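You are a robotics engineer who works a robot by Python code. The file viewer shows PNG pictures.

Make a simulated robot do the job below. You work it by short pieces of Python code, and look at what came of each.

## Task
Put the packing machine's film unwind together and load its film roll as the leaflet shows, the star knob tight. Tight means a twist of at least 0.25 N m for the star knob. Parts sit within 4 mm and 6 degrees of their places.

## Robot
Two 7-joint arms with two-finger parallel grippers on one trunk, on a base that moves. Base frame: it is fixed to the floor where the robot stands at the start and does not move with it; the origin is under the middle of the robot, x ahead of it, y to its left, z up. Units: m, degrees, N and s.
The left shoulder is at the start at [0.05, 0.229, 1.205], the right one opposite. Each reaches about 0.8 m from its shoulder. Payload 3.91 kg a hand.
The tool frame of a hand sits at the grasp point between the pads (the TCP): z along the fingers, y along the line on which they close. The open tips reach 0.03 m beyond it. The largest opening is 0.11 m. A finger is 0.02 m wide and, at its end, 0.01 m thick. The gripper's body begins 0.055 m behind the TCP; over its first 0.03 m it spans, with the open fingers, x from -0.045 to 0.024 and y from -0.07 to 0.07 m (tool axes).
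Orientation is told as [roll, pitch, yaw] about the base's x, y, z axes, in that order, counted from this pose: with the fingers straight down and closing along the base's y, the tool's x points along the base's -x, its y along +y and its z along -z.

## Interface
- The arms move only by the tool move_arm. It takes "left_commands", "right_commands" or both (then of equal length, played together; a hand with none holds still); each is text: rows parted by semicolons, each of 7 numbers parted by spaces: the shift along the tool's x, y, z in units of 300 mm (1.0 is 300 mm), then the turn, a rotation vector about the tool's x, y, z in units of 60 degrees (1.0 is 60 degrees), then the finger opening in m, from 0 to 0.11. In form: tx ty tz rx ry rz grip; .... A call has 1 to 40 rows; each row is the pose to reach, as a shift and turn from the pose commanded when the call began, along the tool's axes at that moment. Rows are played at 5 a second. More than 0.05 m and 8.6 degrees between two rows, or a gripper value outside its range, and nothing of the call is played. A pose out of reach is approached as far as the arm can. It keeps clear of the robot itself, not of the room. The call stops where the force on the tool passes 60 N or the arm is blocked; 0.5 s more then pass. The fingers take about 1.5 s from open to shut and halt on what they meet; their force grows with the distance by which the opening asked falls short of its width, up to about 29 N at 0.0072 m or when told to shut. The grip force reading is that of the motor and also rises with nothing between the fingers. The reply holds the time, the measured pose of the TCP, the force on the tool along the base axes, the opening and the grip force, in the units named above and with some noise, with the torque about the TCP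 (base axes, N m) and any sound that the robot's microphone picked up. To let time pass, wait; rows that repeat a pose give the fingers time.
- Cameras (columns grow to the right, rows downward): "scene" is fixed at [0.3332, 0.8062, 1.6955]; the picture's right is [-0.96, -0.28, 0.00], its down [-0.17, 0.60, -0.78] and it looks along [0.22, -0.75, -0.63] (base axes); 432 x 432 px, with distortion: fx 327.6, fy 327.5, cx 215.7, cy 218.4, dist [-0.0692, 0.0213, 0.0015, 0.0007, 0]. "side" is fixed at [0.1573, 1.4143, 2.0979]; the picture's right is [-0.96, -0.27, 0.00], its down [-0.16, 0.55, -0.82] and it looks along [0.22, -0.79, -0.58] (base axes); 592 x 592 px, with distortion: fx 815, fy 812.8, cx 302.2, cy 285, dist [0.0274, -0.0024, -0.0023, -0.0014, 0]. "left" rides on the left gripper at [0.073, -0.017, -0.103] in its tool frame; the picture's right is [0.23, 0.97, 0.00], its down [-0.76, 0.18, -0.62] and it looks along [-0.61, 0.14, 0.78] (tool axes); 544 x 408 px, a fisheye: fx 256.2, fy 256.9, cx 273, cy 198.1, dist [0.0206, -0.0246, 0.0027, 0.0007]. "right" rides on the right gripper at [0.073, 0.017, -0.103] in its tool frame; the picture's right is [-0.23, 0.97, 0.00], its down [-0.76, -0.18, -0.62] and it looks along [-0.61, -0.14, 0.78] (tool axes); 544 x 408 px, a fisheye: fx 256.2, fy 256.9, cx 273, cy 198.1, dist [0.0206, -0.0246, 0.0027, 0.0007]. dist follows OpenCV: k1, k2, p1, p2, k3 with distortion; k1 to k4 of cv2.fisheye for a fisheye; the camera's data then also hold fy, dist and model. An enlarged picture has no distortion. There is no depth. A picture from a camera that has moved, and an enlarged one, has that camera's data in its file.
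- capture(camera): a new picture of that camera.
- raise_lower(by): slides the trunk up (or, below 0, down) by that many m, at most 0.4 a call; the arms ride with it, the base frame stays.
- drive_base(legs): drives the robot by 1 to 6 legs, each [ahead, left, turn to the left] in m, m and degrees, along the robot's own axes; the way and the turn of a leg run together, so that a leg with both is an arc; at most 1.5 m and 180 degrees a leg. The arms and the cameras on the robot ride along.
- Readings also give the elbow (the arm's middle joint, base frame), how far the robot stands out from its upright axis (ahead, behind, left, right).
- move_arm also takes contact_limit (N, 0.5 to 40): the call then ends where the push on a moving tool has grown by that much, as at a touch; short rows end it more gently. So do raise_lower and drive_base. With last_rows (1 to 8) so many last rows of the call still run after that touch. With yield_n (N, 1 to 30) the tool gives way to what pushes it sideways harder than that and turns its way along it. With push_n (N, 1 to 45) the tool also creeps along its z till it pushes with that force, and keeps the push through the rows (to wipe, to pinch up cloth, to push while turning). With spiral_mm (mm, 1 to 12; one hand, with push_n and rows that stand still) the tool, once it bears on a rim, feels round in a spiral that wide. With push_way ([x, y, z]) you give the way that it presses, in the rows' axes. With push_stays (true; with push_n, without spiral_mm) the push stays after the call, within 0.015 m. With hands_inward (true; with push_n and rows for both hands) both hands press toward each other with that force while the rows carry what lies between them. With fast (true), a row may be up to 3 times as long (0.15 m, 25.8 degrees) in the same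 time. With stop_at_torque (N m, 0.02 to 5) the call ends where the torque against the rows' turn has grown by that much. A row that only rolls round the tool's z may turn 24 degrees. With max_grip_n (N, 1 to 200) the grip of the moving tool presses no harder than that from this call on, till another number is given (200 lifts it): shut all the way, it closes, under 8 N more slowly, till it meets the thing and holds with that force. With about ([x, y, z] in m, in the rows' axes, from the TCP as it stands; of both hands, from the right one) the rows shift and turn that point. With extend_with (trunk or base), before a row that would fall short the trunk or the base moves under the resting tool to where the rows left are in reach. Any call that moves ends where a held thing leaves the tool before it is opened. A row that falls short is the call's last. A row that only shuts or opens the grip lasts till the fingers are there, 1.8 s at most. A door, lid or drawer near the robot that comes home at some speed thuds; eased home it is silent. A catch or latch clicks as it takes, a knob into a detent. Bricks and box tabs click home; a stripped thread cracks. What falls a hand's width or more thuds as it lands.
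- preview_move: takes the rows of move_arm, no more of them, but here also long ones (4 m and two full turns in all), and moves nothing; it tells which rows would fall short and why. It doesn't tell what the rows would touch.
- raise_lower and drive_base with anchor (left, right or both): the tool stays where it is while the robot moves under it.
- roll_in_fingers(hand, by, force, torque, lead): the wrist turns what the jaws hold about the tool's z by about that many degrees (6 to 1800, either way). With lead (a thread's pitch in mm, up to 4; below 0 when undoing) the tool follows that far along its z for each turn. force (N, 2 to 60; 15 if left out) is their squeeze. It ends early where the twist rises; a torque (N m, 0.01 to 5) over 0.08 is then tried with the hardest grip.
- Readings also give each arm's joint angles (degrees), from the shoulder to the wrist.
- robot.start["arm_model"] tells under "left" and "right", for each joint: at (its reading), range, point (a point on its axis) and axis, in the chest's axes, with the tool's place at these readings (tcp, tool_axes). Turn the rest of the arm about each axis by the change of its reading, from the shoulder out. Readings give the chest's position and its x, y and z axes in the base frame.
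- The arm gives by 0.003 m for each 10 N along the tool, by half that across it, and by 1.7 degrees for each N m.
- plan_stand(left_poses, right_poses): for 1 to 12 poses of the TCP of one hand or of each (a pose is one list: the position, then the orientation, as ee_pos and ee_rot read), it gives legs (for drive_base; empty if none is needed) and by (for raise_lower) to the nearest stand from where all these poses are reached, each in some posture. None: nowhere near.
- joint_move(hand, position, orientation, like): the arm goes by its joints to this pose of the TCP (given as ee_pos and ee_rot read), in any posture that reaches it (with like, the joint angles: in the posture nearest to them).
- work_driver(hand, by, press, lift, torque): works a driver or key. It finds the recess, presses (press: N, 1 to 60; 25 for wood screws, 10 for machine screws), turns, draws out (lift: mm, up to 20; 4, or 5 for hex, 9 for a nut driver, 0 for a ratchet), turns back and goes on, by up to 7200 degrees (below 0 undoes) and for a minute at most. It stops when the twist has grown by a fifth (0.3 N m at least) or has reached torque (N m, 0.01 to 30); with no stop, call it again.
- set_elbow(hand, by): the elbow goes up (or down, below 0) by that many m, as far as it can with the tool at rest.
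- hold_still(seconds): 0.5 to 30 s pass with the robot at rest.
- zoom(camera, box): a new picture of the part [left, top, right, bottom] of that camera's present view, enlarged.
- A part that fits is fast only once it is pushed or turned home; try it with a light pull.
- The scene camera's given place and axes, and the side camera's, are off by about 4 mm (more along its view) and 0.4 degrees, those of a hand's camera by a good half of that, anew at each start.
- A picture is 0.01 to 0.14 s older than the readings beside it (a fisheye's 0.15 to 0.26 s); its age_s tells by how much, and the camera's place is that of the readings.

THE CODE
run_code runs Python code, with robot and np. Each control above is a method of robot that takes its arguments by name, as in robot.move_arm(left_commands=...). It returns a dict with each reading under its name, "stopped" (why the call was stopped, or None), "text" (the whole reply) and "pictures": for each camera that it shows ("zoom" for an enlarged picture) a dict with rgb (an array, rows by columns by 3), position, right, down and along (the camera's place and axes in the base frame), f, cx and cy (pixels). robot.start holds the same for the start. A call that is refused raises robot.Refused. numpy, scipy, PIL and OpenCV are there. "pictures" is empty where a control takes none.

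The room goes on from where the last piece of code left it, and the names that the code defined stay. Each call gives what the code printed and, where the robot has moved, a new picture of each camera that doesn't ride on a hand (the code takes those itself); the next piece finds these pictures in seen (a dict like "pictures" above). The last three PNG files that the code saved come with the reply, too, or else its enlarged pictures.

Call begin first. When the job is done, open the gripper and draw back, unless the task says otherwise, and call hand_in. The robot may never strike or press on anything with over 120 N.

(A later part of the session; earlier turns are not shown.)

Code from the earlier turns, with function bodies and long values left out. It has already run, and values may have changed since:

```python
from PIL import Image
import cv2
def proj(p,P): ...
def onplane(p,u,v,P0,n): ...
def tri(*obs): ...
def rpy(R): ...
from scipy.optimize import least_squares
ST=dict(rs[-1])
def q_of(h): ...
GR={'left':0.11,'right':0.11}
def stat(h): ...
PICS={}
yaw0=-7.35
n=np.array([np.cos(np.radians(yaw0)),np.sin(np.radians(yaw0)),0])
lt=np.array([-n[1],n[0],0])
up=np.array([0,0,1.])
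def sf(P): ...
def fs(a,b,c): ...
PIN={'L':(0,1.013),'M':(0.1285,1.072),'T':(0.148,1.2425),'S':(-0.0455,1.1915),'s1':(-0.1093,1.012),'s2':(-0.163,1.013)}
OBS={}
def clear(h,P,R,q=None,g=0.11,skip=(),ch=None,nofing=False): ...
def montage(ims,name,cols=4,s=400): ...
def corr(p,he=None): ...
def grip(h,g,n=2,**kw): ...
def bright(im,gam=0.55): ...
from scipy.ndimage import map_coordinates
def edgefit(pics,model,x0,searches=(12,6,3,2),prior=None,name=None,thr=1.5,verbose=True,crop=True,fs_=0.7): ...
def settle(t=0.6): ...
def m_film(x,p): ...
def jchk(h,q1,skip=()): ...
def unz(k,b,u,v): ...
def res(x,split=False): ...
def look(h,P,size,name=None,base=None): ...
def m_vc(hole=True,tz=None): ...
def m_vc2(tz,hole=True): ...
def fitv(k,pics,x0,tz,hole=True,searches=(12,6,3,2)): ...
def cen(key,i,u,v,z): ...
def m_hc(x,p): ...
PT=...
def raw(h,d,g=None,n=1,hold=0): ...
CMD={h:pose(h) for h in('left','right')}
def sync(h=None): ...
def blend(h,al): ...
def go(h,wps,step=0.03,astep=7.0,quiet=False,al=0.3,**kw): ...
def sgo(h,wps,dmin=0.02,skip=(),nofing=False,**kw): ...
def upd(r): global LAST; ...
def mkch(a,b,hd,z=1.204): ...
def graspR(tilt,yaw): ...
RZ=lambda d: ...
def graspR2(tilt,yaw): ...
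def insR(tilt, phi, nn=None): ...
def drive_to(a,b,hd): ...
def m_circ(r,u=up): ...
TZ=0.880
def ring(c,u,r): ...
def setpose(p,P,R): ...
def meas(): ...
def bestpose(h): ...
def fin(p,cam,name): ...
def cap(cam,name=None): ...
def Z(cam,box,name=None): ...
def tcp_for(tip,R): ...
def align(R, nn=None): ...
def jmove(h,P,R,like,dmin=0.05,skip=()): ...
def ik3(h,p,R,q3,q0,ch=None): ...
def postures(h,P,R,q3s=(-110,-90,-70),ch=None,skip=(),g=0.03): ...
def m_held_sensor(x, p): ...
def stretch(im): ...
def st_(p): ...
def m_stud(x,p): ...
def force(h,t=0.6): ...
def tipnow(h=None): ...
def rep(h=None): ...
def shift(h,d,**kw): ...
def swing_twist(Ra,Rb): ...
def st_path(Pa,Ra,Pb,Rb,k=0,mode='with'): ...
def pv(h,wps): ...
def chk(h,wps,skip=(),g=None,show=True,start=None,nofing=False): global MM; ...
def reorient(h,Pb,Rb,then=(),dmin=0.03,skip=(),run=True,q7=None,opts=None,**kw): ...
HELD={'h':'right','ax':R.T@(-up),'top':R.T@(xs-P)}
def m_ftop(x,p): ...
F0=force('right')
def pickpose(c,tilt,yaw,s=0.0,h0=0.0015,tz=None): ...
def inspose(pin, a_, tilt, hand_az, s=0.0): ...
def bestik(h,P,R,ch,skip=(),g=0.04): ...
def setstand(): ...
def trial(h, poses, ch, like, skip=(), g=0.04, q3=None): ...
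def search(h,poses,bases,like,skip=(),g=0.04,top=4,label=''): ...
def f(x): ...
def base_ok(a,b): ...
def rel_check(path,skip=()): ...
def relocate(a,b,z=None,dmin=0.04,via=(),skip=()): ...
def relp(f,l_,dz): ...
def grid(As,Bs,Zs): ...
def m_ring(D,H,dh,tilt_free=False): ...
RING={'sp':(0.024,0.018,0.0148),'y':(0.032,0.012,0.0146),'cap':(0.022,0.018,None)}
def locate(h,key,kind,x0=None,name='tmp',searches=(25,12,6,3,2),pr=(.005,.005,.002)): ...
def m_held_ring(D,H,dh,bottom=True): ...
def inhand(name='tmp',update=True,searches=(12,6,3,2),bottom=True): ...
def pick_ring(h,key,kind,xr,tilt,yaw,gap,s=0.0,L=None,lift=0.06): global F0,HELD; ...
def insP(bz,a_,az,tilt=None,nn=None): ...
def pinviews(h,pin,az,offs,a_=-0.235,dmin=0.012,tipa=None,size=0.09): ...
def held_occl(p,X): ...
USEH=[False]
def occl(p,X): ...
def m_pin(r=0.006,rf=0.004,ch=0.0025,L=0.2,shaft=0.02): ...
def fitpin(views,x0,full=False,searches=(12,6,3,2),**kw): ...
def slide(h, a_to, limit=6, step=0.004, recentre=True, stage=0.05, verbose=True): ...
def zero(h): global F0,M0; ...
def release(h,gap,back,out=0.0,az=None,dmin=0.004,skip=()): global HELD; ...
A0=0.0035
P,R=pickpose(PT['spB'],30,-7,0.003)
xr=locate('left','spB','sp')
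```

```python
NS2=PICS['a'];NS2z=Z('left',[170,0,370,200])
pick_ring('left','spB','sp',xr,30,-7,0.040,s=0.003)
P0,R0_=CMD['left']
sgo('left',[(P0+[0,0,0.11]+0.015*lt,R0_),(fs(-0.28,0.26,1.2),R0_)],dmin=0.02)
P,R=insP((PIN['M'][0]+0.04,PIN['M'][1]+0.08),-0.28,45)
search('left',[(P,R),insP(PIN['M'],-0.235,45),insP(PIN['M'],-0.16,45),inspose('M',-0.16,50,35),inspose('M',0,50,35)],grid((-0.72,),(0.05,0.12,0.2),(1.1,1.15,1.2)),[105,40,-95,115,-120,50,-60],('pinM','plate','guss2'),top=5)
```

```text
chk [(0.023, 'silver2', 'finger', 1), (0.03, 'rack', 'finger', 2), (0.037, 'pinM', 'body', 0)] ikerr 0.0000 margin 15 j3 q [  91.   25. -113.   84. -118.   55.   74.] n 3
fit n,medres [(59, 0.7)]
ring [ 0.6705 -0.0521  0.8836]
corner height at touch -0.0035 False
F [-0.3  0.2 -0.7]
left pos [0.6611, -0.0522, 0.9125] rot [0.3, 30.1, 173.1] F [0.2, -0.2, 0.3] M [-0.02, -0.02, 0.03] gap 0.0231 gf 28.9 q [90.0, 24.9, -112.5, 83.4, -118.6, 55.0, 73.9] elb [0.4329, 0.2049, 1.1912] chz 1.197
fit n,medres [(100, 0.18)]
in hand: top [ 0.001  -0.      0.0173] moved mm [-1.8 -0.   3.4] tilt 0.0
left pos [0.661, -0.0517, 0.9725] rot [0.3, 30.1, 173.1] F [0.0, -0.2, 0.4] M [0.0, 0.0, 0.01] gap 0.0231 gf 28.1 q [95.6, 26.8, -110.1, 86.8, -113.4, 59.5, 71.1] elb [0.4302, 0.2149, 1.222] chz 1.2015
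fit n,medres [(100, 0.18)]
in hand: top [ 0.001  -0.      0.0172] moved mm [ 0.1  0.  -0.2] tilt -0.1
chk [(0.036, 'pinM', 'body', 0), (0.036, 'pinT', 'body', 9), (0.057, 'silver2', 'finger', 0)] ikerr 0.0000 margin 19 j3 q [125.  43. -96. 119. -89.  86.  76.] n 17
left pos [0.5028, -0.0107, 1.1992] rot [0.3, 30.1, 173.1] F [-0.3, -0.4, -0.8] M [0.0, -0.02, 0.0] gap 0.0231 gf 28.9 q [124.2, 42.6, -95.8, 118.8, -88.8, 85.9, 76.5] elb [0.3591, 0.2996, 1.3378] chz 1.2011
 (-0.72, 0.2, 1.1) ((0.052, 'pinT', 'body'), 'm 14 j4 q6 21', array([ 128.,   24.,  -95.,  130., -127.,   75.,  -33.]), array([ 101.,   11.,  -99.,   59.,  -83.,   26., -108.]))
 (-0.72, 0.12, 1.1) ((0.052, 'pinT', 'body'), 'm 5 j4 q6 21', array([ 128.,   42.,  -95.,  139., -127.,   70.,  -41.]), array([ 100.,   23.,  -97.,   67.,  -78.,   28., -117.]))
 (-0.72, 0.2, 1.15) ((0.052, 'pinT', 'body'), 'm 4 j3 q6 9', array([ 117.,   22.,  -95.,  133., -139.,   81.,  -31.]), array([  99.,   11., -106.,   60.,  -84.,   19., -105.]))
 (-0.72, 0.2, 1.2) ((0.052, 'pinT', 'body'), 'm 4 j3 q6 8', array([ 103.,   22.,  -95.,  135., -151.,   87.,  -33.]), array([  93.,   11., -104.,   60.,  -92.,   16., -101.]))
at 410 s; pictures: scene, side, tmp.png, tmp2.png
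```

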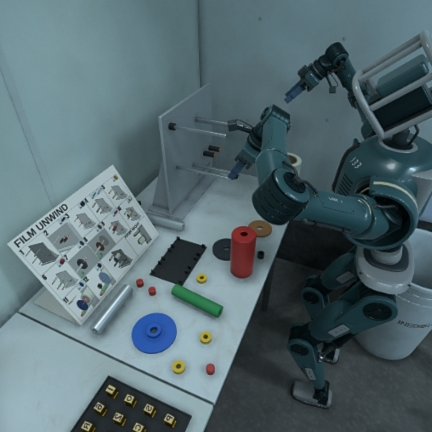

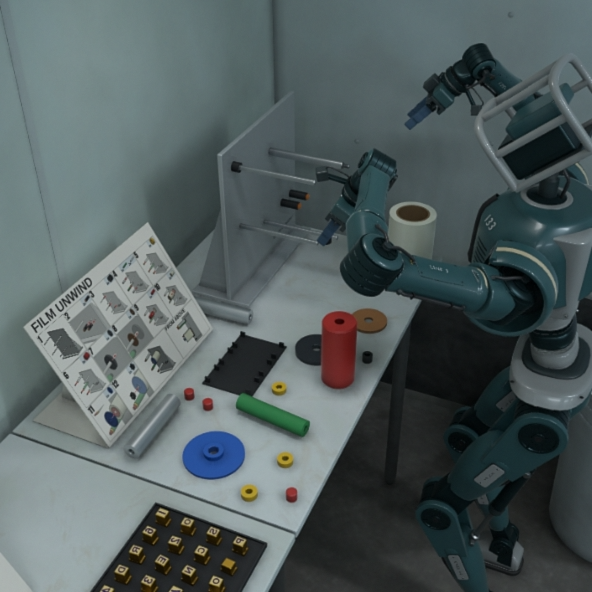

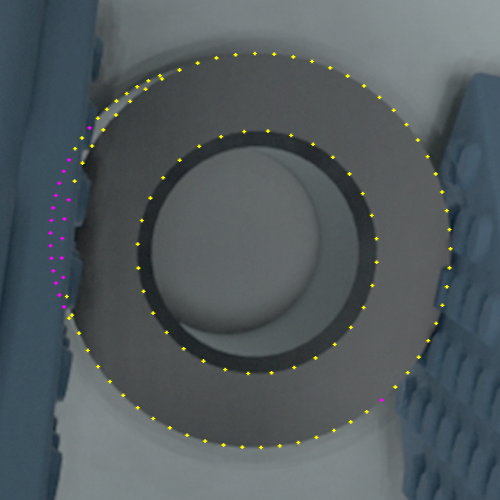

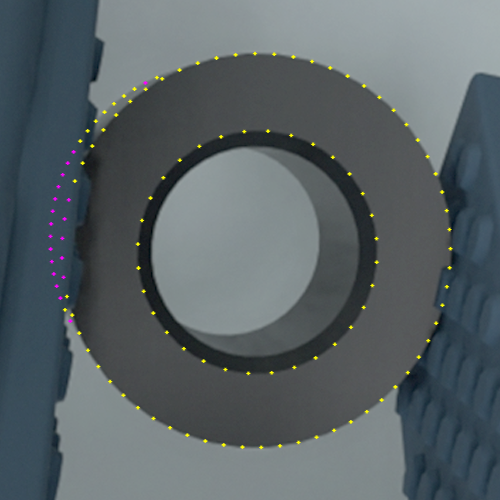

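```python
QUAL={}
def edgefit(pics,model,x0,searches=(12,6,3,2),prior=None,name=None,thr=1.5,verbose=True,crop=True,fs_=0.7):
    x=np.array(x0,float);x00=x.copy();pics=[corr(p) for p in pics]
    ims=[cv2.GaussianBlur(255*(p['rgb'].astype(np.float32)/255)**0.6,(0,0),0.9) for p in pics]
    def pts(x,p):
        cs=model(x,p);return np.vstack([c[0] for c in cs]),np.vstack([c[1] for c in cs])
    stages=[(4,searches[0]*2)]+[(4,6)]+[(s,0) for s in searches[1:] if s<=4]+[(2,0)]
    for s,co in stages:
        obs=[]
        for p,im in zip(pics,ims):
            X,T=pts(x,p);uv=proj(p,X);t=proj(p,X+T*1e-4)-uv;t/=np.linalg.norm(t,axis=1)[:,None]+1e-12;nn=np.stack([-t[:,1],t[:,0]],1)
            vis=(uv.min(1)>4)&(uv[:,0]<im.shape[1]-4)&(uv[:,1]<im.shape[0]-4)&~occl(p,X)
            if co and vis.sum()>5:
                ib=cv2.GaussianBlur(im,(0,0),1.2);gx=cv2.Sobel(ib,cv2.CV_32F,1,0)/8;gy=cv2.Sobel(ib,cv2.CV_32F,0,1)/8
                o=np.arange(-co,co+1,1 if co<16 else 2);OX,OY=[v.ravel() for v in np.meshgrid(o,o)]
                U=np.clip(np.round(uv[vis,0][None]+OX[:,None]).astype(int),0,im.shape[1]-1);V=np.clip(np.round(uv[vis,1][None]+OY[:,None]).astype(int),0,im.shape[0]-1)
                gn=np.linalg.norm(gx[V,U]*nn[vis,0][None,:,None]+gy[V,U]*nn[vis,1][None,:,None],axis=2);gt=np.linalg.norm(gx[V,U]*t[vis,0][None,:,None]+gy[V,U]*t[vis,1][None,:,None],axis=2)
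                sc=np.sqrt(np.clip(gn-2*gt,0,8)).mean(1)*(1-0.1*(OX**2+OY**2)/co**2);i=sc.argmax();uv=uv+[OX[i],OY[i]]
            ds=np.arange(-s-1,s+1.01,0.5);prof=0
            for k in(-1.5,0,1.5):
                Q=uv[:,None]+nn[:,None]*ds[None,:,None]+t[:,None]*k
                prof=prof+np.stack([map_coordinates(im[...,c],[Q[...,1],Q[...,0]],order=1,mode='nearest') for c in range(3)],-1)/3
            g=np.linalg.norm(prof[:,2:]-prof[:,:-2],axis=2);dd=ds[1:-1]
            pk=(g[:,1:-1]>=g[:,2:])&(g[:,1:-1]>=g[:,:-2]);sc=np.where(pk,g[:,1:-1]*np.exp(-0.5*(dd[1:-1]/(s*0.8))**2),0)
            i=sc.argmax(1)+1;ar=np.arange(len(i));a_,b_,c_=g[ar,i-1],g[ar,i],g[ar,i+1]
            off=dd[i]+0.5*np.clip(0.5*(a_-c_)/(a_-2*b_+c_-1e-9),-1,1)
            obs.append(((sc.max(1)>0)&(b_>thr)&vis,uv+nn*off[:,None],nn,vis))
        def res(x,raw=False):
            r=[((proj(p,pts(x,p)[0])-e)*nn).sum(1)[ok] for p,(ok,e,nn,_) in zip(pics,obs)]
            if raw: return r
            return np.concatenate(r+([(x-x00)/np.array(prior)*0.5] if prior is not None else []))
        if co: x=least_squares(res,x,loss='soft_l1',f_scale=2,x_scale=0.001).x
        x=least_squares(res,x,loss='cauchy',f_scale=fs_,x_scale=0.001).x
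    rr=res(x,True);QUAL['frac']=min(len(r)/max(1,o[3].sum()) for r,o in zip(rr,obs));QUAL['res']=max(float(np.median(np.abs(r))) if len(r) else 9 for r in rr)
    if verbose: print('fit n,medres',[(len(r),int(o[3].sum()),round(float(np.median(np.abs(r))),2)) if len(r) else 0 for r,o in zip(rr,obs)])
    if name:
        outs=[]
        for p,(ok,e,nn,_) in zip(pics,obs):
            uv=proj(p,pts(x,p)[0]);Hh,Ww=p['rgb'].shape[:2];v=uv[(uv.min(1)>0)&(uv[:,0]<Ww)&(uv[:,1]<Hh)]
            if len(v)==0: v=np.array([[0,0],[Ww,Hh]])
            c=(v.max(0)+v.min(0))/2;sz=max(np.ptp(v,axis=0).max()*1.25,70);k=400/sz
            M=np.array([[k,0,200-k*c[0]],[0,k,200-k*c[1]]]);im=bright(cv2.warpAffine(p['rgb'],M,(400,400),flags=cv2.INTER_CUBIC),0.6)
            for q,o in zip(uv*k+M[:,2],ok):
                if abs(q).max()<2000: cv2.circle(im,(int(q[0]*16),int(q[1]*16)),18,(255,255,0) if o else (255,0,255),-1,cv2.LINE_AA,4)
            outs.append(im)
        montage(outs,name,min(3,len(outs)),400)
    return x
def locate(h,key,kind,x0=None,name='tmp',searches=(25,12,6,3,2),pr=(.005,.005,.002)):
    D,H,dh=RING[kind];x0=np.array([*PT[key][:2],TZ]) if x0 is None else x0
    settle();z=look(h,x0+[0,0,H/2],max(D*1.6,0.04))
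    x=edgefit([z],m_ring(D,H,dh),x0,searches=searches,prior=pr,name=name)
    if QUAL['frac']<0.7 or QUAL['res']>0.55 or abs(x[2]-TZ)>0.004: raise RuntimeError('poor fit %s %s'%(QUAL,x))
    return x
P,R=insP((PIN['M'][0]+0.0,PIN['M'][1]+0.17),-0.265,45)
reorient('left',P,R,q7=-60,dmin=0.025)
relocate(-0.74,0.19,1.1,dmin=0.03)
PV=pinviews('left','M',45,[(0.06,-0.04),(0.06,0.04),(0.035,0.0)])
xp=fitpin(PV,[*fs(A0-0.2,*PIN['M']),0,0],searches=(15,3,2))
```

```text
0 with ok 0.065 0.0 [ 35.  54.  23.  10.  35.  30. 101.] [ 135.   31. -105.  134. -129.   66.  -30.]
left pos [0.471, -0.1322, 1.246] rot [-63.7, -37.8, 43.4] F [0.2, -0.2, -0.4] M [0.03, 0.0, -0.01] gap 0.0231 gf 28.7 q [134.4, 31.0, -105.0, 133.8, -129.9, 65.7, -30.5] elb [0.3535, 0.2432, 1.3907] chz 1.2009
drive check (0.068, 'pinT', 'finger', 'left')
base [-0.7407  0.1916  1.1003] -7.7
chk [(0.046, 'mand', 'body', 3), (0.07, 'pinM', 'finger', 3), (0.131, 'pinT', 'body', 3)] ikerr 0.0000 margin 11 j4 q [ 124.   30. -112.  128. -144.   62.  -29.] n 4
chk [(0.063, 'pinM', 'finger', 1), (0.066, 'mand', 'body', 0), (0.094, 'pinT', 'finger', 3)] ikerr 0.0000 margin 18 j4 q [ 129.   20. -105.  118. -131.   63.  -33.] n 4
chk [(0.049, 'pinM', 'finger', 2), (0.086, 'mand', 'body', 2), (0.102, 'pinT', 'body', 0)] ikerr 0.0000 margin 19 j3 q [ 125.   21. -109.  122. -140.   65.  -28.] n 3
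fit n,medres [(65, 68, 0.27), (41, 68, 0.91), (48, 68, 0.81)]
pin tip [-0.198   0.1289  1.0698] dir deg [ 0. -0.]
at 422 s; pictures: scene, side, tmp.png
```

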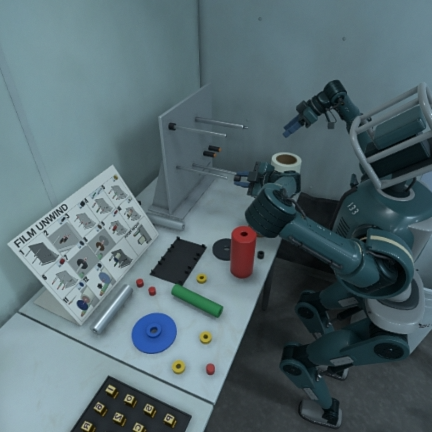

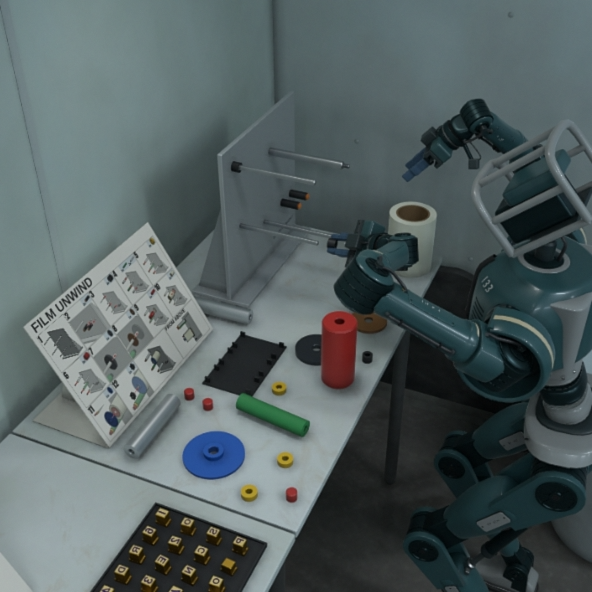

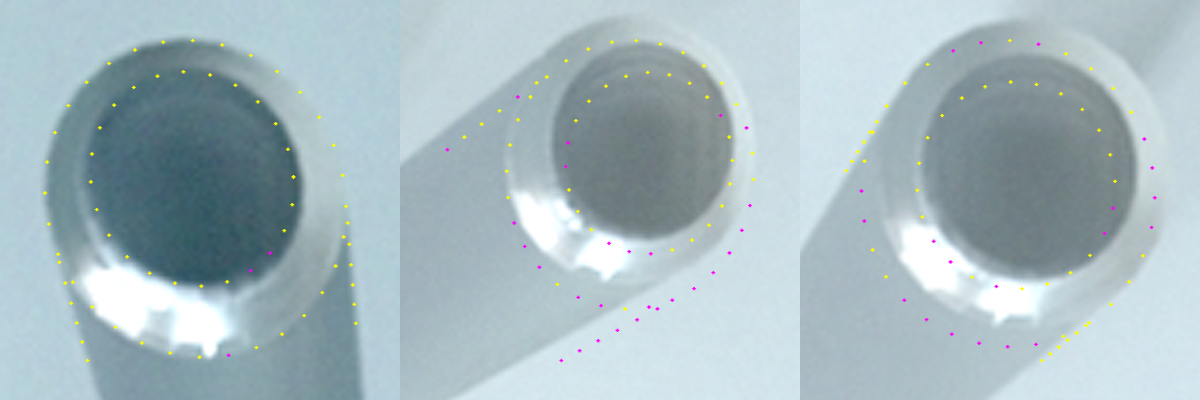

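```python
def fitpin(views,x0,r=0.006,rf=0.0042,ch=0.0019,model=None,co=15):
    USEH[0]=True;obs=[];outs=[];mono=[]
    m0=m_pin(r,rf,ch);m=model or (lambda x,p:m0([*x[:3],0,0],p))
    try:
        for z in views:
            x=edgefit([st_(z)],m,x0[:3],searches=(co,3,2),prior=[.003]*3,name='tmp',thr=1.0,verbose=False);outs.append(np.array(Image.open('tmp.png')))
            print('  view',sf(x),'frac %.2f res %.2f'%(QUAL['frac'],QUAL['res']))
            if QUAL['frac']>0.55 and QUAL['res']<0.8: obs.append((z,*proj(z,x)[0]));mono.append(sf(x)[0])
    finally: USEH[0]=False
    montage(outs,'tmp',len(outs),400)
    a_=np.mean(mono+[sf(tri(*obs)[0])[0]]*2+[sf(x0[:3])[0]]*2) if len(obs)>1 else sf(x0[:3])[0]
    L_=np.array([sf(onplane(z,u,v,fs(a_,0,0),n)) for z,u,v in obs]);w=np.ones(len(obs));w[-1]=2
    tp=(L_*w[:,None]).sum(0)/w.sum();print('tip',tp,'spread mm',((L_-tp)[:,1:]*1000).round(1).tolist())
    return tp
tp=fitpin(PV,fs(A0-0.2,*PIN['M']))
inhand('tmp2')
sgo('left',[insP(tp[1:],tp[0]-0.025,45),insP(tp[1:],tp[0]-0.008,45)],dmin=0.005,step=0.01,al=0,quiet=True)
zero('left')
st=slide('left',tp[0]+0.05,step=0.002,stage=0.03)
zh=look('left',fs(*tp),0.06,'b')
```

```text
view [-0.1976  0.1289  1.0698] frac 0.99 res 0.29
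  view [-0.1998  0.1279  1.0703] frac 0.97 res 0.42
  view [-0.1991  0.1286  1.0692] frac 0.97 res 0.43
tip [-0.1975  0.1285  1.0692] spread mm [[0.4, 0.6], [-0.6, 0.1], [0.1, -0.3]]
fit n,medres [(87, 102, 0.19)]
in hand: top [ 0.0009 -0.      0.0175] moved mm [-0.2  0.   0.4] tilt -0.1
chk [(0.01, 'pinM', 'finger', 2), (0.087, 'mand', 'body', 0), (0.106, 'pinT', 'body', 2)] ikerr 0.0000 margin 17 j3 q [ 120.   15. -111.  115. -145.   62.  -26.] n 3
a -0.1755 (meas -0.1768) b,z 0.1285 1.0692 F [-0.9 -0.3  2.5] M [ 0.02 -0.04 -0.05]
a -0.1475 (meas -0.1488) b,z 0.1284 1.0696 F [-1.8 -0.7  2.8] M [-0.04 -0.03 -0.06]
at 436 s; pictures: scene, side, tmp.png, tmp2.png, b.png
```

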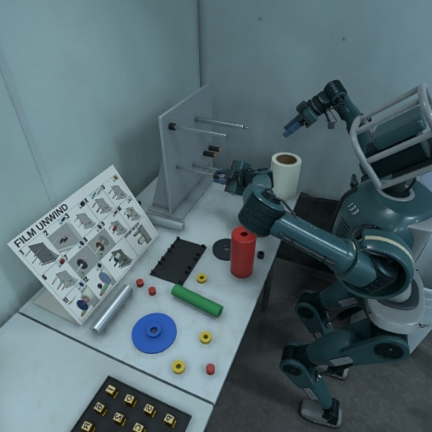

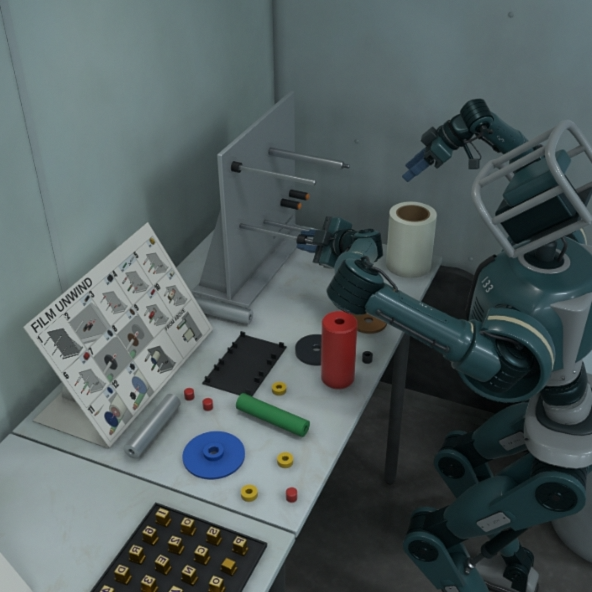

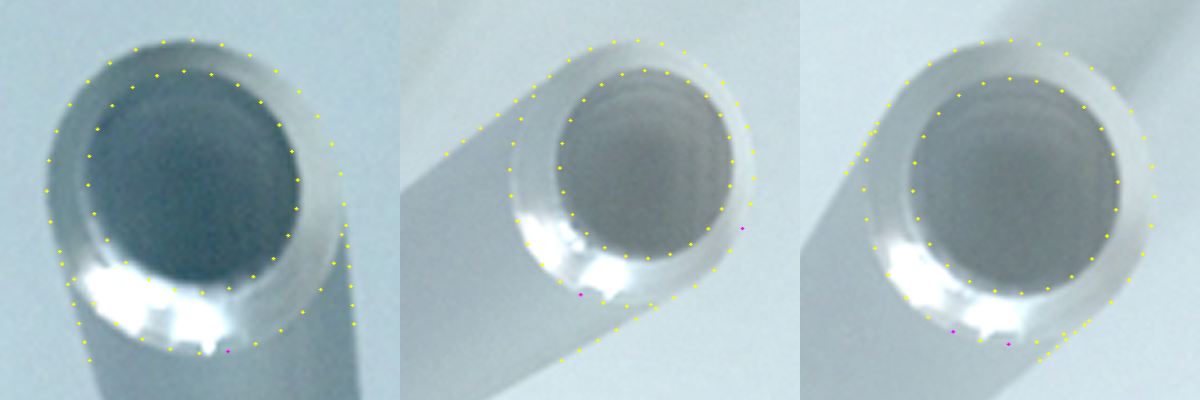

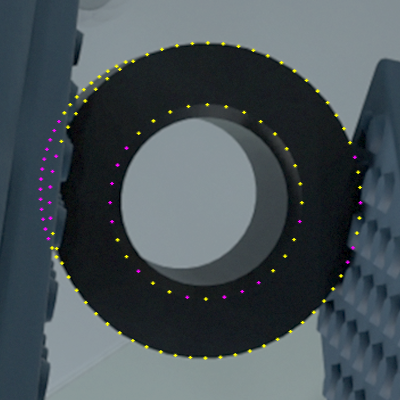

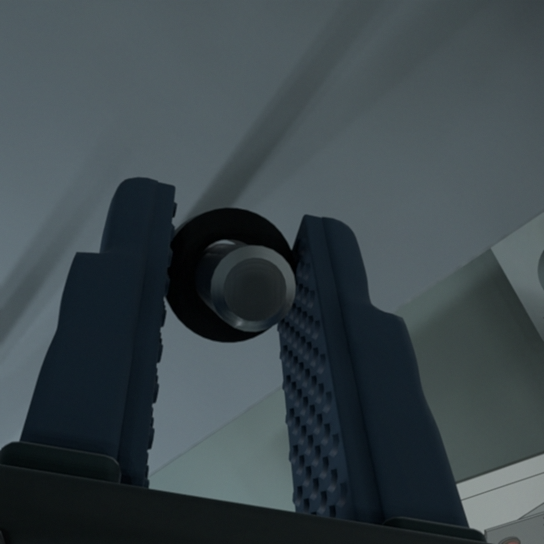

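```python
def regrip(h,tilt,az,gap,back=0.0025):
    # held part stays on its pin; the hand takes a new lean with the pad corner just behind its leading face
    c=tipnow(h)[1];tipw=fs(*c);D=ST[h+'_finger_gap']
    grip(h,D+0.006,2);grip(h,gap,2)
    R=insR(tilt,az+180);P=tipw-back*n-R@[-0.01,0,0.03]
    sgo(h,(P,R),dmin=0.004,step=0.01,astep=4,al=0,quiet=True)
    zero(h);grip(h,D+0.006,1);grip(h,0.0,4)
    HELD['ax']=R.T@n;HELD['tip']=R.T@(tipw-P);HELD['top']=HELD['tip']-HELD['L']*HELD['ax'];print('regrip F',(force(h)-F0).round(1),ST[h+'_finger_gap'])
regrip('left',50,35,0.036)
P,R=CMD['left'];a_=tipnow()[1][0]
d,e,q=chk('left',(P+(0.005-a_)*n,R),nofing=True);assert d>0.012 and e<0.001
st=slide('left',0.014,limit=7);print(st)
cap('left','a')
```

```text
chk [(0.011, 'pinM', 'finger', 0), (0.057, 'pinT', 'body', 2), (0.087, 'mand', 'wrist', 2)] ikerr 0.0000 margin 12 j3 q [ 119.   22. -116.   99. -125.   23.  -45.] n 3
regrip F [ 0.2 -0.9  0.9] 0.023
chk [(0.027, 'pinM', 'cam', 5), (0.031, 'plate', 'body', 7), (0.051, 'pinT', 'body', 1)] ikerr 0.0000 margin 6 j3 q [ 100.    8.  -99.   50.  -72.   27. -121.] n 8
a -0.0975 (meas -0.0985) b,z 0.1283 1.0700 F [-0.3 -0.9  0.1] M [-0.04  0.   -0.02]
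a -0.0475 (meas -0.0471) b,z 0.1283 1.0700 F [ 0.5 -2.3  1.9] M [-0.06 -0.04 -0.05]
a 0.0025 (meas 0.0018) b,z 0.1280 1.0703 F [ 0.  -0.3 -0.4] M [-0.02  0.01  0.04]
STOPPED: stopped in row 3 (left hand): the force on the tool changed by as much as was asked; the commanded pose now lies on the row's line, as far along as the tool got
a 0.0040 (meas 0.0040) b,z 0.1280 1.0703 F [-2.6 -0.4 -0.3] M [-0.03 -0.03 -0.02]
True
at 457 s; pictures: scene, side, a.png
```

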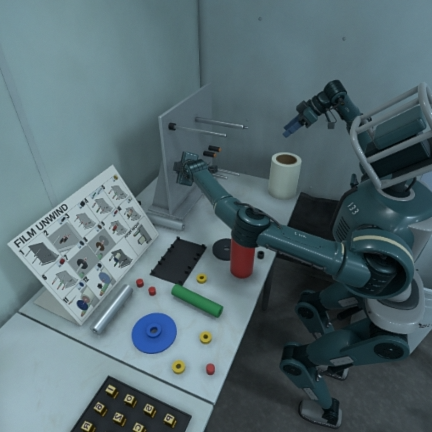

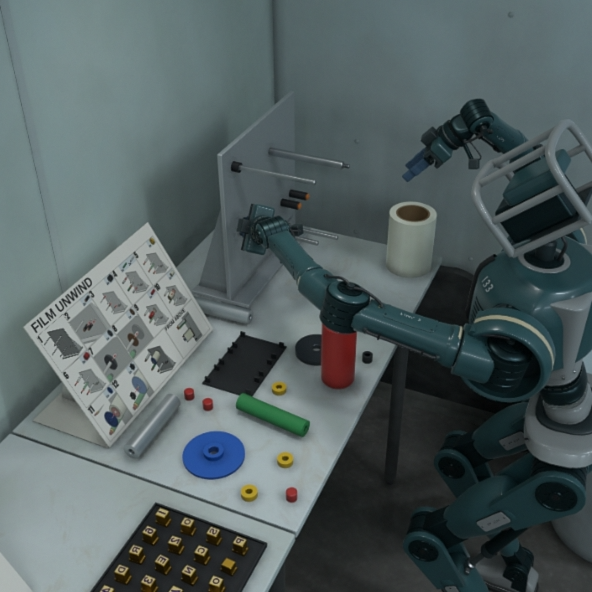

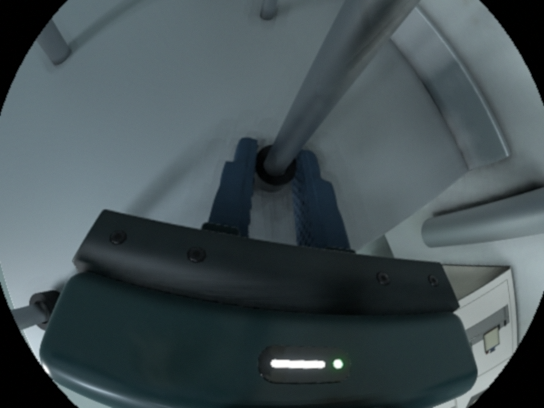

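```python
release('left',0.04,0.25,0.03,60)
PIN['M']=(0.1283,1.070);setstand();OBS['spM']=('cyl',fs(A0-0.018,*PIN['M']),fs(A0,*PIN['M']),0.012)
zs=look('side',fs(0,*PIN['M']),0.1,'s')
P,R=CMD['left'];sgo('left',(fs(-0.28,0.17,1.17),R))
relocate(-0.92,0.21,1.08)
P,R=pickpose(PT['spA'],50,-5);GR['left']=0.042
reorient('left',P+[0,0,0.2],R,then=[(P+[0,0,0.05],R)],q7=70,dmin=0.015)
xr=locate('left','spA','sp');print(xr,PT['spA']);cap('left','a')
```

```text
chk [(0.007, 'pinM', 'finger', 7), (0.046, 'pinT', 'body', 6), (0.049, 'guss2', 'finger', 0)] ikerr 0.0000 margin 13 j3 q [ 120.   32. -104.  121. -128.   41.  -41.] n 14
left pos [0.4949, -0.1113, 1.1064] rot [-61.6, -21.5, 27.2] F [0.1, 0.8, 0.4] M [0.0, -0.02, 0.0] gap 0.0399 gf 0.1 q [123.4, 31.5, -108.0, 120.3, -128.5, 37.4, -37.5] elb [0.3681, 0.3166, 1.2482] chz 1.1027
chk [(0.062, 'pinM', 'finger', 0), (0.075, 'pinT', 'finger', 3), (0.089, 'mand', 'body', 0)] ikerr 0.0000 margin 20 j3 q [ 133.   34. -107.  117. -110.   36.  -50.] n 4
left pos [0.4927, -0.0981, 1.1694] rot [-61.7, -21.4, 27.1] F [-0.2, 0.8, -0.4] M [0.04, -0.02, -0.04] gap 0.0399 gf 0.0 q [133.8, 33.6, -108.0, 117.4, -109.0, 34.8, -49.8] elb [0.3367, 0.3344, 1.2843] chz 1.1025
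drive check (0.075, 'pinT', 'finger', 'left')
base [-0.9133  0.2105  1.0799] -7.7
0 with ok 0.023 0.0 [37. 46. 14. 27. 35. 37. 67.] [ 113.   23. -114.  115. -129.   75.  105.]
left pos [0.385, 0.0163, 0.9578] rot [0.1, 50.0, 175.0] F [0.8, 0.7, 0.3] M [0.0, -0.03, 0.02] gap 0.0419 gf 0.0 q [112.4, 23.3, -113.6, 115.1, -128.9, 74.9, 105.1] elb [0.2324, 0.3114, 1.1832] chz 1.0795
fit n,medres [(116, 120, 0.12)]
[0.4067 0.0125 0.8802] (0.4031, 0.0143, 0.018, 0.012)
at 471 s; pictures: scene, side, s.png, tmp.png, a.png
```

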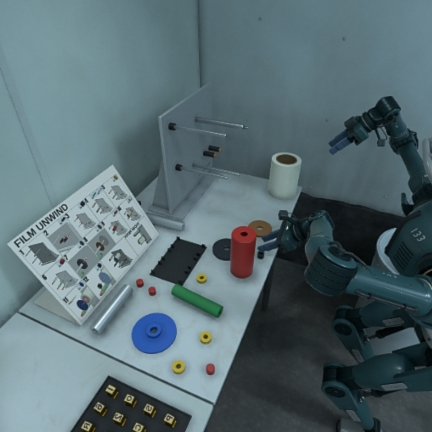

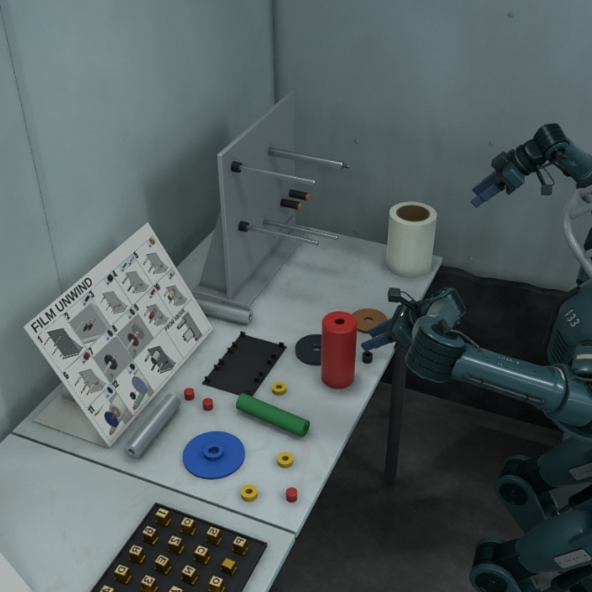

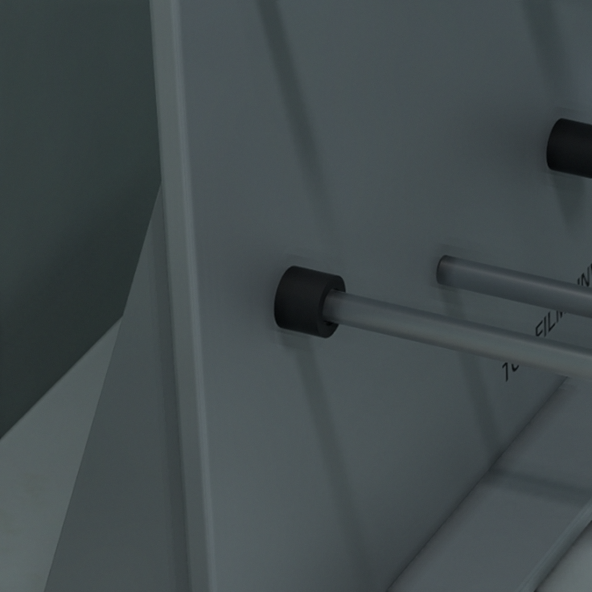

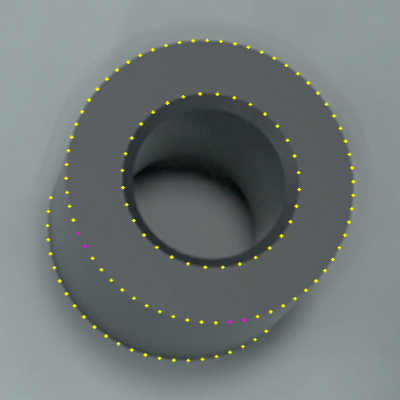

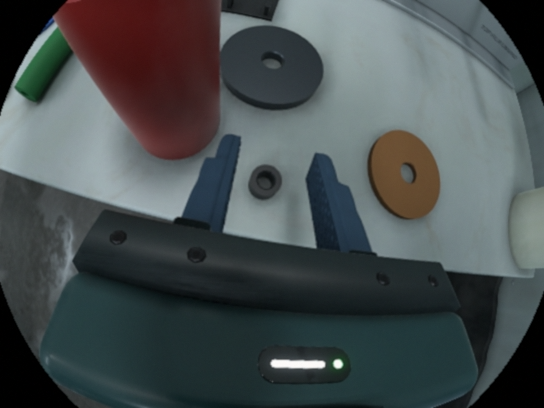

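```python
pick_ring('left','spA','sp',xr,50,-5,0.040)
P0,R0_=CMD['left'];sgo('left',(P0+[0,0,0.14]-0.02*n,R0_),quiet=True,dmin=0.015)
P,R=insP((PIN['L'][0]+0.17,PIN['L'][1]+0.10),-0.50,70)
reorient('left',P,R,q7=-60,dmin=0.03)
for b_ in[(-0.68,0.08,1.11),(-0.70,0.06,1.11),(-0.70,0.08,1.15)]:
  for q3 in(-90,-105):
    print(b_,q3,trial('left',[insP(PIN['L'],-0.235,70),insP(PIN['L'],0.003,70)],mkch(b_[0],b_[1],yaw0,b_[2]),[105,20,q3,110,-120,70,-60],('pinL','plate')))
```

```text
chk [(0.024, 'mand', 'finger', 0), (0.056, 'dark', 'finger', 2), (0.065, 'brown', 'finger', 2)] ikerr 0.0000 margin 11 j3 q [ 107.   22. -117.  113. -135.   74.  109.] n 3
fit n,medres [(118, 120, 0.18)]
ring [0.4043 0.0114 0.8807]
STOPPED: stopped in row 5 (left hand): the force on the tool changed by as much as was asked; the commanded pose now lies on the row's line, as far along as the tool got
corner height at touch -0.0009 True
F [ 0.1 -0.6  0.1]
left pos [0.3866, 0.0126, 0.9099] rot [-0.1, 49.8, 174.9] F [0.3, 0.3, 0.0] M [-0.01, 0.0, 0.03] gap 0.0217 gf 29.0 q [106.3, 21.4, -117.0, 113.3, -136.1, 73.9, 109.1] elb [0.2445, 0.2986, 1.1524] chz 1.0796
fit n,medres [(98, 104, 0.17)]
in hand: top [ 0.0029 -0.0001  0.0195] moved mm [-0.6 -0.1  0.9] tilt 0.2
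left pos [0.3881, 0.0135, 0.9688] rot [-0.1, 49.8, 174.9] F [-0.1, 1.1, -0.3] M [-0.01, 0.04, -0.01] gap 0.0217 gf 29.1 q [113.1, 23.1, -112.4, 114.1, -127.0, 75.1, 103.4] elb [0.2328, 0.3113, 1.1858] chz 1.0791
fit n,medres [(99, 104, 0.15)]
in hand: top [ 0.003  -0.0001  0.0193] moved mm [ 0.1  0.  -0.2] tilt 0.2
chk [(0.045, 'mand', 'finger', 0), (0.08, 'table', 'finger', 0), (0.099, 'dark', 'finger', 0)] ikerr 0.0000 margin 17 j3 q [ 127.   26. -101.  111. -107.   81.   90.] n 8
0 with ok 0.08 0.0 [35. 43. 27. 27. 57. 34. 89.] [135.  20. -94. 117. -91.  71. -69.]
left pos [0.2457, -0.0598, 1.1262] rot [-25.5, -37.2, 8.6] F [0.6, -0.2, -0.5] M [0.01, 0.02, 0.0] gap 0.0217 gf 28.3 q [135.4, 20.2, -94.6, 117.5, -90.6, 70.5, -69.1] elb [0.1646, 0.301, 1.2937] chz 1.0816
(-0.68, 0.08, 1.11) -90 ((0.024, 'pinM', 'body'), 'm 25 j2 q6 59', array([ 102.,   11.,  -90.,  116., -122.,   82.,  -64.]), array([  96.,    2.,  -90.,   60., -114.,   59., -107.]))
(-0.68, 0.08, 1.11) -105 ((0.015, 'pinT', 'fore'), 'm 20 j3 q6 50', array([ 120.,    9., -105.,  116., -114.,   66.,  -55.]), array([ 105.,    1., -106.,   60., -100.,   50., -104.]))
(-0.7, 0.06, 1.11) -90 ((0.024, 'pinM', 'body'), 'm 26 j2 q6 58', array([ 101.,   16.,  -90.,  116., -123.,   80.,  -68.]), array([  95.,    3.,  -89.,   56., -112.,   58., -112.]))
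(-0.7, 0.06, 1.11) -105 ((0.021, 'pinT', 'fore'), 'm 21 j3 q6 50', array([ 118.,   14., -105.,  116., -115.,   66.,  -59.]), array([ 103.,    2., -104.,   56.,  -99.,   50., -110.]))
(-0.7, 0.08, 1.15) -90 ((0.024, 'pinM', 'body'), 'm 22 j2 q6 56', array([  93.,   12.,  -90.,  114., -131.,   82.,  -68.]), array([  90.,   -1.,  -87.,   53., -118.,   56., -111.]))
(-0.7, 0.08, 1.15) -105 ((0.016, 'pinT', 'fore'), 'm 21 j3 q6 48', array([ 110.,   10., -105.,  114., -123.,   68.,  -57.]), array([  98.,   -1., -103.,   53., -104.,   48., -107.]))
at 489 s; pictures: scene, side, tmp.png, tmp2.png
```

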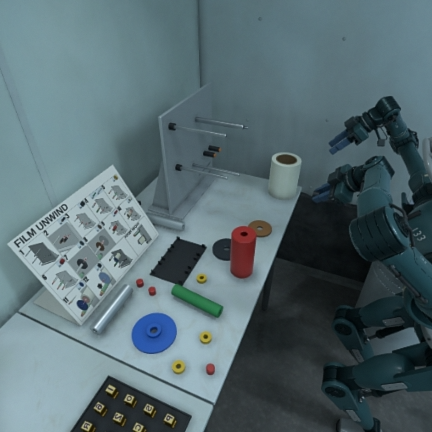

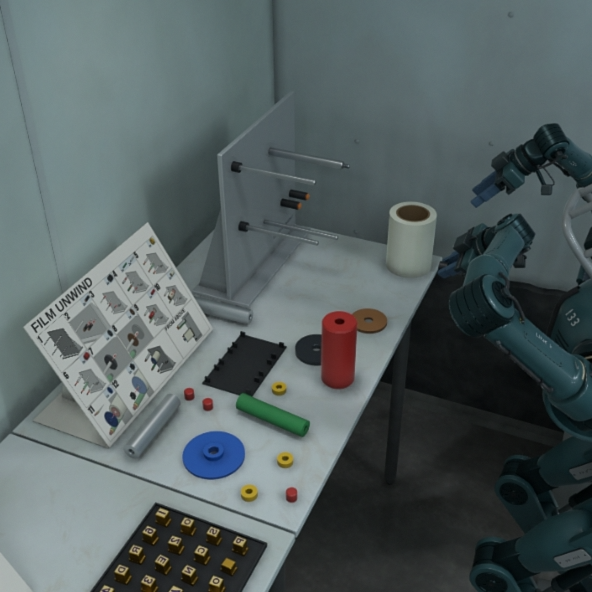

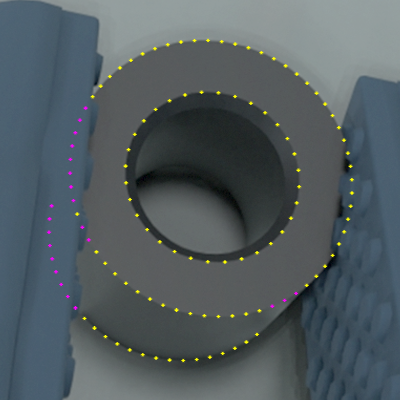

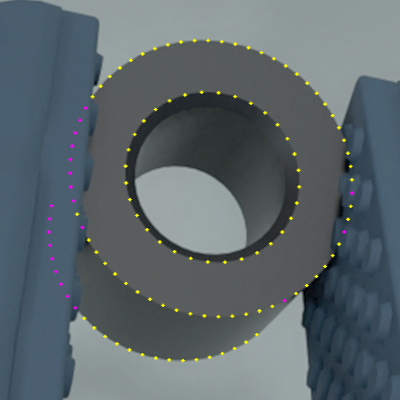

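```python
relocate(-0.70,0.08,1.12,via=[(-0.72,0.19)],dmin=0.03)
def thread(h,pin,az,offs=((0.06,-0.04),(0.06,0.04),(0.045,0.0)),depth=0.025,a_=-0.235,limit=6):
    PV=pinviews(h,pin,az,offs,a_=a_)
    tp=fitpin(PV,fs(A0-0.2,*PIN[pin]))
    assert np.hypot(*(tp[1:]-PIN[pin]))<0.006
    inhand('tmp2')
    sgo(h,[insP(tp[1:],tp[0]-0.025,az),insP(tp[1:],tp[0]-0.008,az)],dmin=0.004,step=0.01,al=0,quiet=True)
    zero(h);st=slide(h,tp[0]+depth,step=0.002,stage=0.035,limit=limit)
    return tp,st
tp,st=thread('left','L',70)
zh=look('left',fs(*tp),0.06,'b');stat('left')
```

```text
drive check (0.088, 'wall', 'fore', 'right')
STOPPED: stopped in leg 2: the robot was blocked (the scanner: something stands in the base's way); the commanded pose is now the measured one
  >> stops so far: 1
base [-0.7028  0.0946  1.1184] -7.52
chk [(0.07, 'pinM', 'finger', 5), (0.073, 'pinL', 'finger', 5), (0.102, 'pinS', 'body', 5)] ikerr 0.0000 margin 22 j3 q [ 125.   19. -106.  118. -108.   62.  -64.] n 6
  >> stops so far: 1
  >> stops so far: 1
chk [(0.061, 'pinS', 'body', 3), (0.066, 'pinL', 'finger', 1), (0.085, 'pinM', 'finger', 0)] ikerr 0.0000 margin 23 j3 q [ 126.    5. -102.  104. -102.   65.  -66.] n 4
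  >> stops so far: 1
  >> stops so far: 1
chk [(0.055, 'pinL', 'finger', 2), (0.066, 'pinS', 'body', 0), (0.09, 'pinM', 'body', 2)] ikerr 0.0000 margin 24 j3 q [ 124.   11. -104.  111. -107.   64.  -62.] n 3
  >> stops so far: 1
  >> stops so far: 1
  view [-0.2024 -0.0028  1.0102] frac 0.97 res 0.44
  view [-0.1963 -0.0026  1.008 ] frac 0.82 res 0.56
  view [-0.2006 -0.003   1.0109] frac 0.95 res 0.40
tip [-0.1991 -0.0032  1.0097] spread mm [[-0.6, -1.2], [0.4, 0.2], [0.1, 0.5]]
  >> stops so far: 1
fit n,medres [(93, 105, 0.21)]
in hand: top [ 0.0029 -0.      0.0195] moved mm [-0.1  0.   0.2] tilt 0.1
chk [(0.011, 'pinL', 'finger', 3), (0.057, 'film', 'body', 2), (0.068, 'pinM', 'body', 3)] ikerr 0.0000 margin 20 j3 q [ 118.    6. -108.  105. -113.   61.  -61.] n 4
  >> stops so far: 1
  >> stops so far: 1
  >> stops so far: 1
  >> stops so far: 1
  >> stops so far: 1
  >> stops so far: 1
  >> stops so far: 1
a -0.1741 (meas -0.1732) b,z -0.0032 1.0097 F [-0.6 -0.   0.3] M [ 0.02  0.   -0.02]
left pos [0.5484, -0.2719, 1.0264] rot [-25.2, -37.2, 8.6] F [0.7, 0.0, -0.1] M [0.02, 0.0, -0.02] gap 0.0217 gf 28.9 q [116.5, 6.3, -109.5, 99.0, -111.6, 57.6, -67.3] elb [0.4227, 0.0804, 1.2512] chz 1.1179
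at 511 s; pictures: scene, side, tmp.png, tmp2.png, b.png
```

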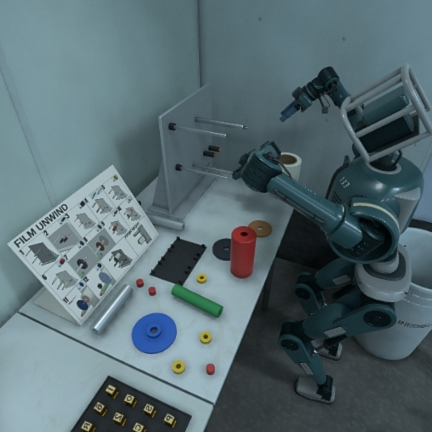

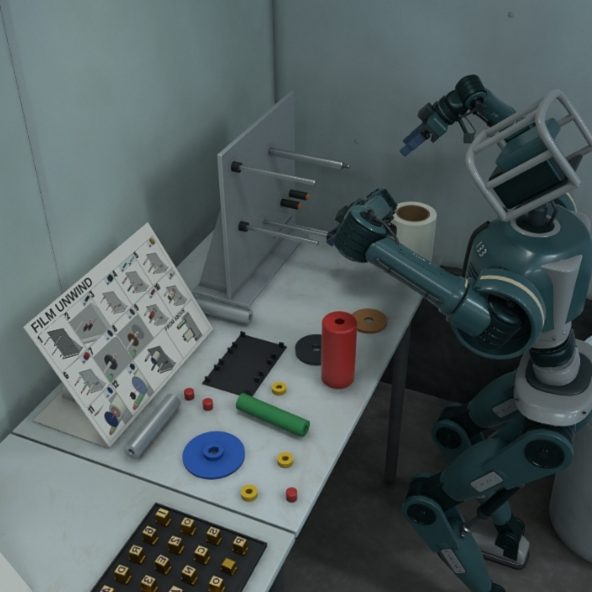

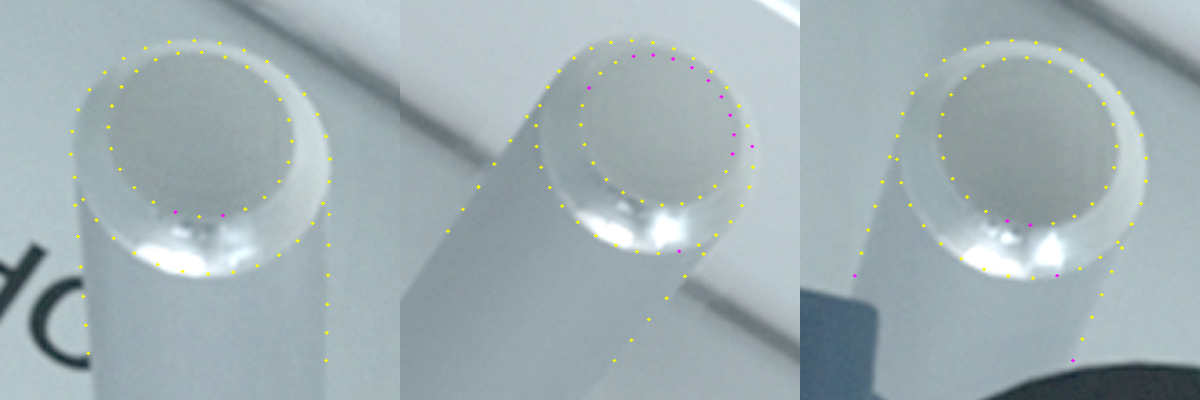

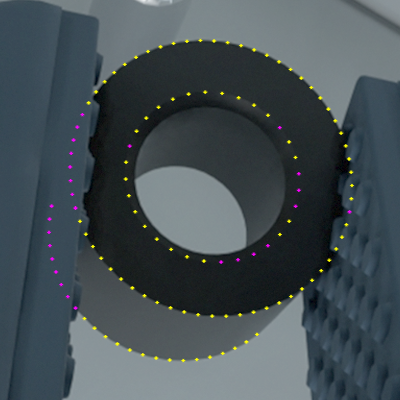

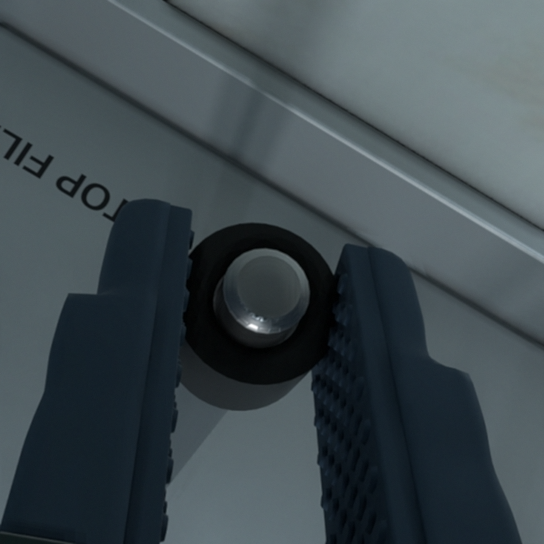

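```python
def base_ok(a,b):
    da=max(0,(a-0.12)-(-1.044));db=max(0,(b-0.2)-(-0.279))
    return np.hypot(da,db)>=0.28 and a<=-0.63 and b>=0.09
def grid(As,Bs,Zs): return [(a,b,z) for a in As for b in Bs for z in Zs if base_ok(a,b-0.02)]
_upd=upd
def upd(r):
    r=dict(r);r['text']='\n'.join(l for l in r['text'].split('\n') if not l.startswith('stops so far'))
    return _upd(r)
PIN['L']=tuple(tp[1:]);setstand()
upd(robot.set_elbow(hand='left',by=-0.06));stat('left');print((force('left')-F0).round(1))
P,R=CMD['left'];a_=tipnow()[1][0]
d,e,q=chk('left',(P+(0.005-a_)*n,R),nofing=True);assert d>0.015 and e<0.001
for a_to in(-0.10,-0.04,0.014):
    st=slide('left',a_to,limit=7,stage=0.04);print(clear('left',*CMD['left'],q_of('left'),0.022,('pinL','plate'))[:2],q_of('left'))
    if st: break
cap('left','a')
```

```text
left pos [0.5485, -0.2717, 1.0265] rot [-25.2, -37.2, 8.6] F [-0.4, 0.0, -0.2] M [0.0, 0.01, -0.04] gap 0.0217 gf 29.2 q [104.1, 9.2, -96.3, 99.0, -119.5, 69.6, -73.8] elb [0.4436, 0.0908, 1.1876] chz 1.1156
[-0.2 -0.2  0.4]
chk [(0.027, 'pinL', 'cam', 6), (0.027, 'pinM', 'body', 2), (0.03, 'pinT', 'fore', 8)] ikerr 0.0000 margin 18 j2 q [  97.   -5.  -93.   47. -107.   54. -113.] n 9
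a -0.1341 (meas -0.1338) b,z -0.0032 1.0097 F [-0.1 -0.1  0.2] M [ 0.02 -0.01  0.04]
a -0.1000 (meas -0.1013) b,z -0.0032 1.0097 F [-0.9 -0.9  2.4] M [-0.03 -0.07 -0.06]
[(0.027, 'pinM', 'body'), (0.041, 'pinS', 'body')] [ 101.6    6.7  -96.6   82.4 -116.3   62.4  -86.9]
a -0.0600 (meas -0.0612) b,z -0.0034 1.0100 F [-0.1 -0.4  0.3] M [-0.   -0.03  0.  ]
a -0.0400 (meas -0.0397) b,z -0.0034 1.0100 F [-0.5 -0.9 -0.6] M [ 0.    0.01 -0.04]
[(0.027, 'pinM', 'body'), (0.033, 'pinT', 'fore')] [  99.2    1.6  -95.5   64.5 -111.5   57.7 -100.4]
a -0.0000 (meas 0.0003) b,z -0.0034 1.0100 F [-0.2 -0.9  0.4] M [-0.05  0.01 -0.04]
STOPPED: stopped in row 4 (left hand): the force on the tool changed by as much as was asked; the commanded pose now lies on the row's line, as far along as the tool got
a 0.0032 (meas 0.0030) b,z -0.0034 1.0100 F [-2.5 -0.6  0.1] M [ 0.    0.08 -0.09]
[(0.027, 'pinM', 'body'), (0.03, 'pinT', 'fore')] [  96.9   -4.8  -93.9   46.9 -107.2   54.5 -112.9]
at 529 s; pictures: scene, side, a.png
```

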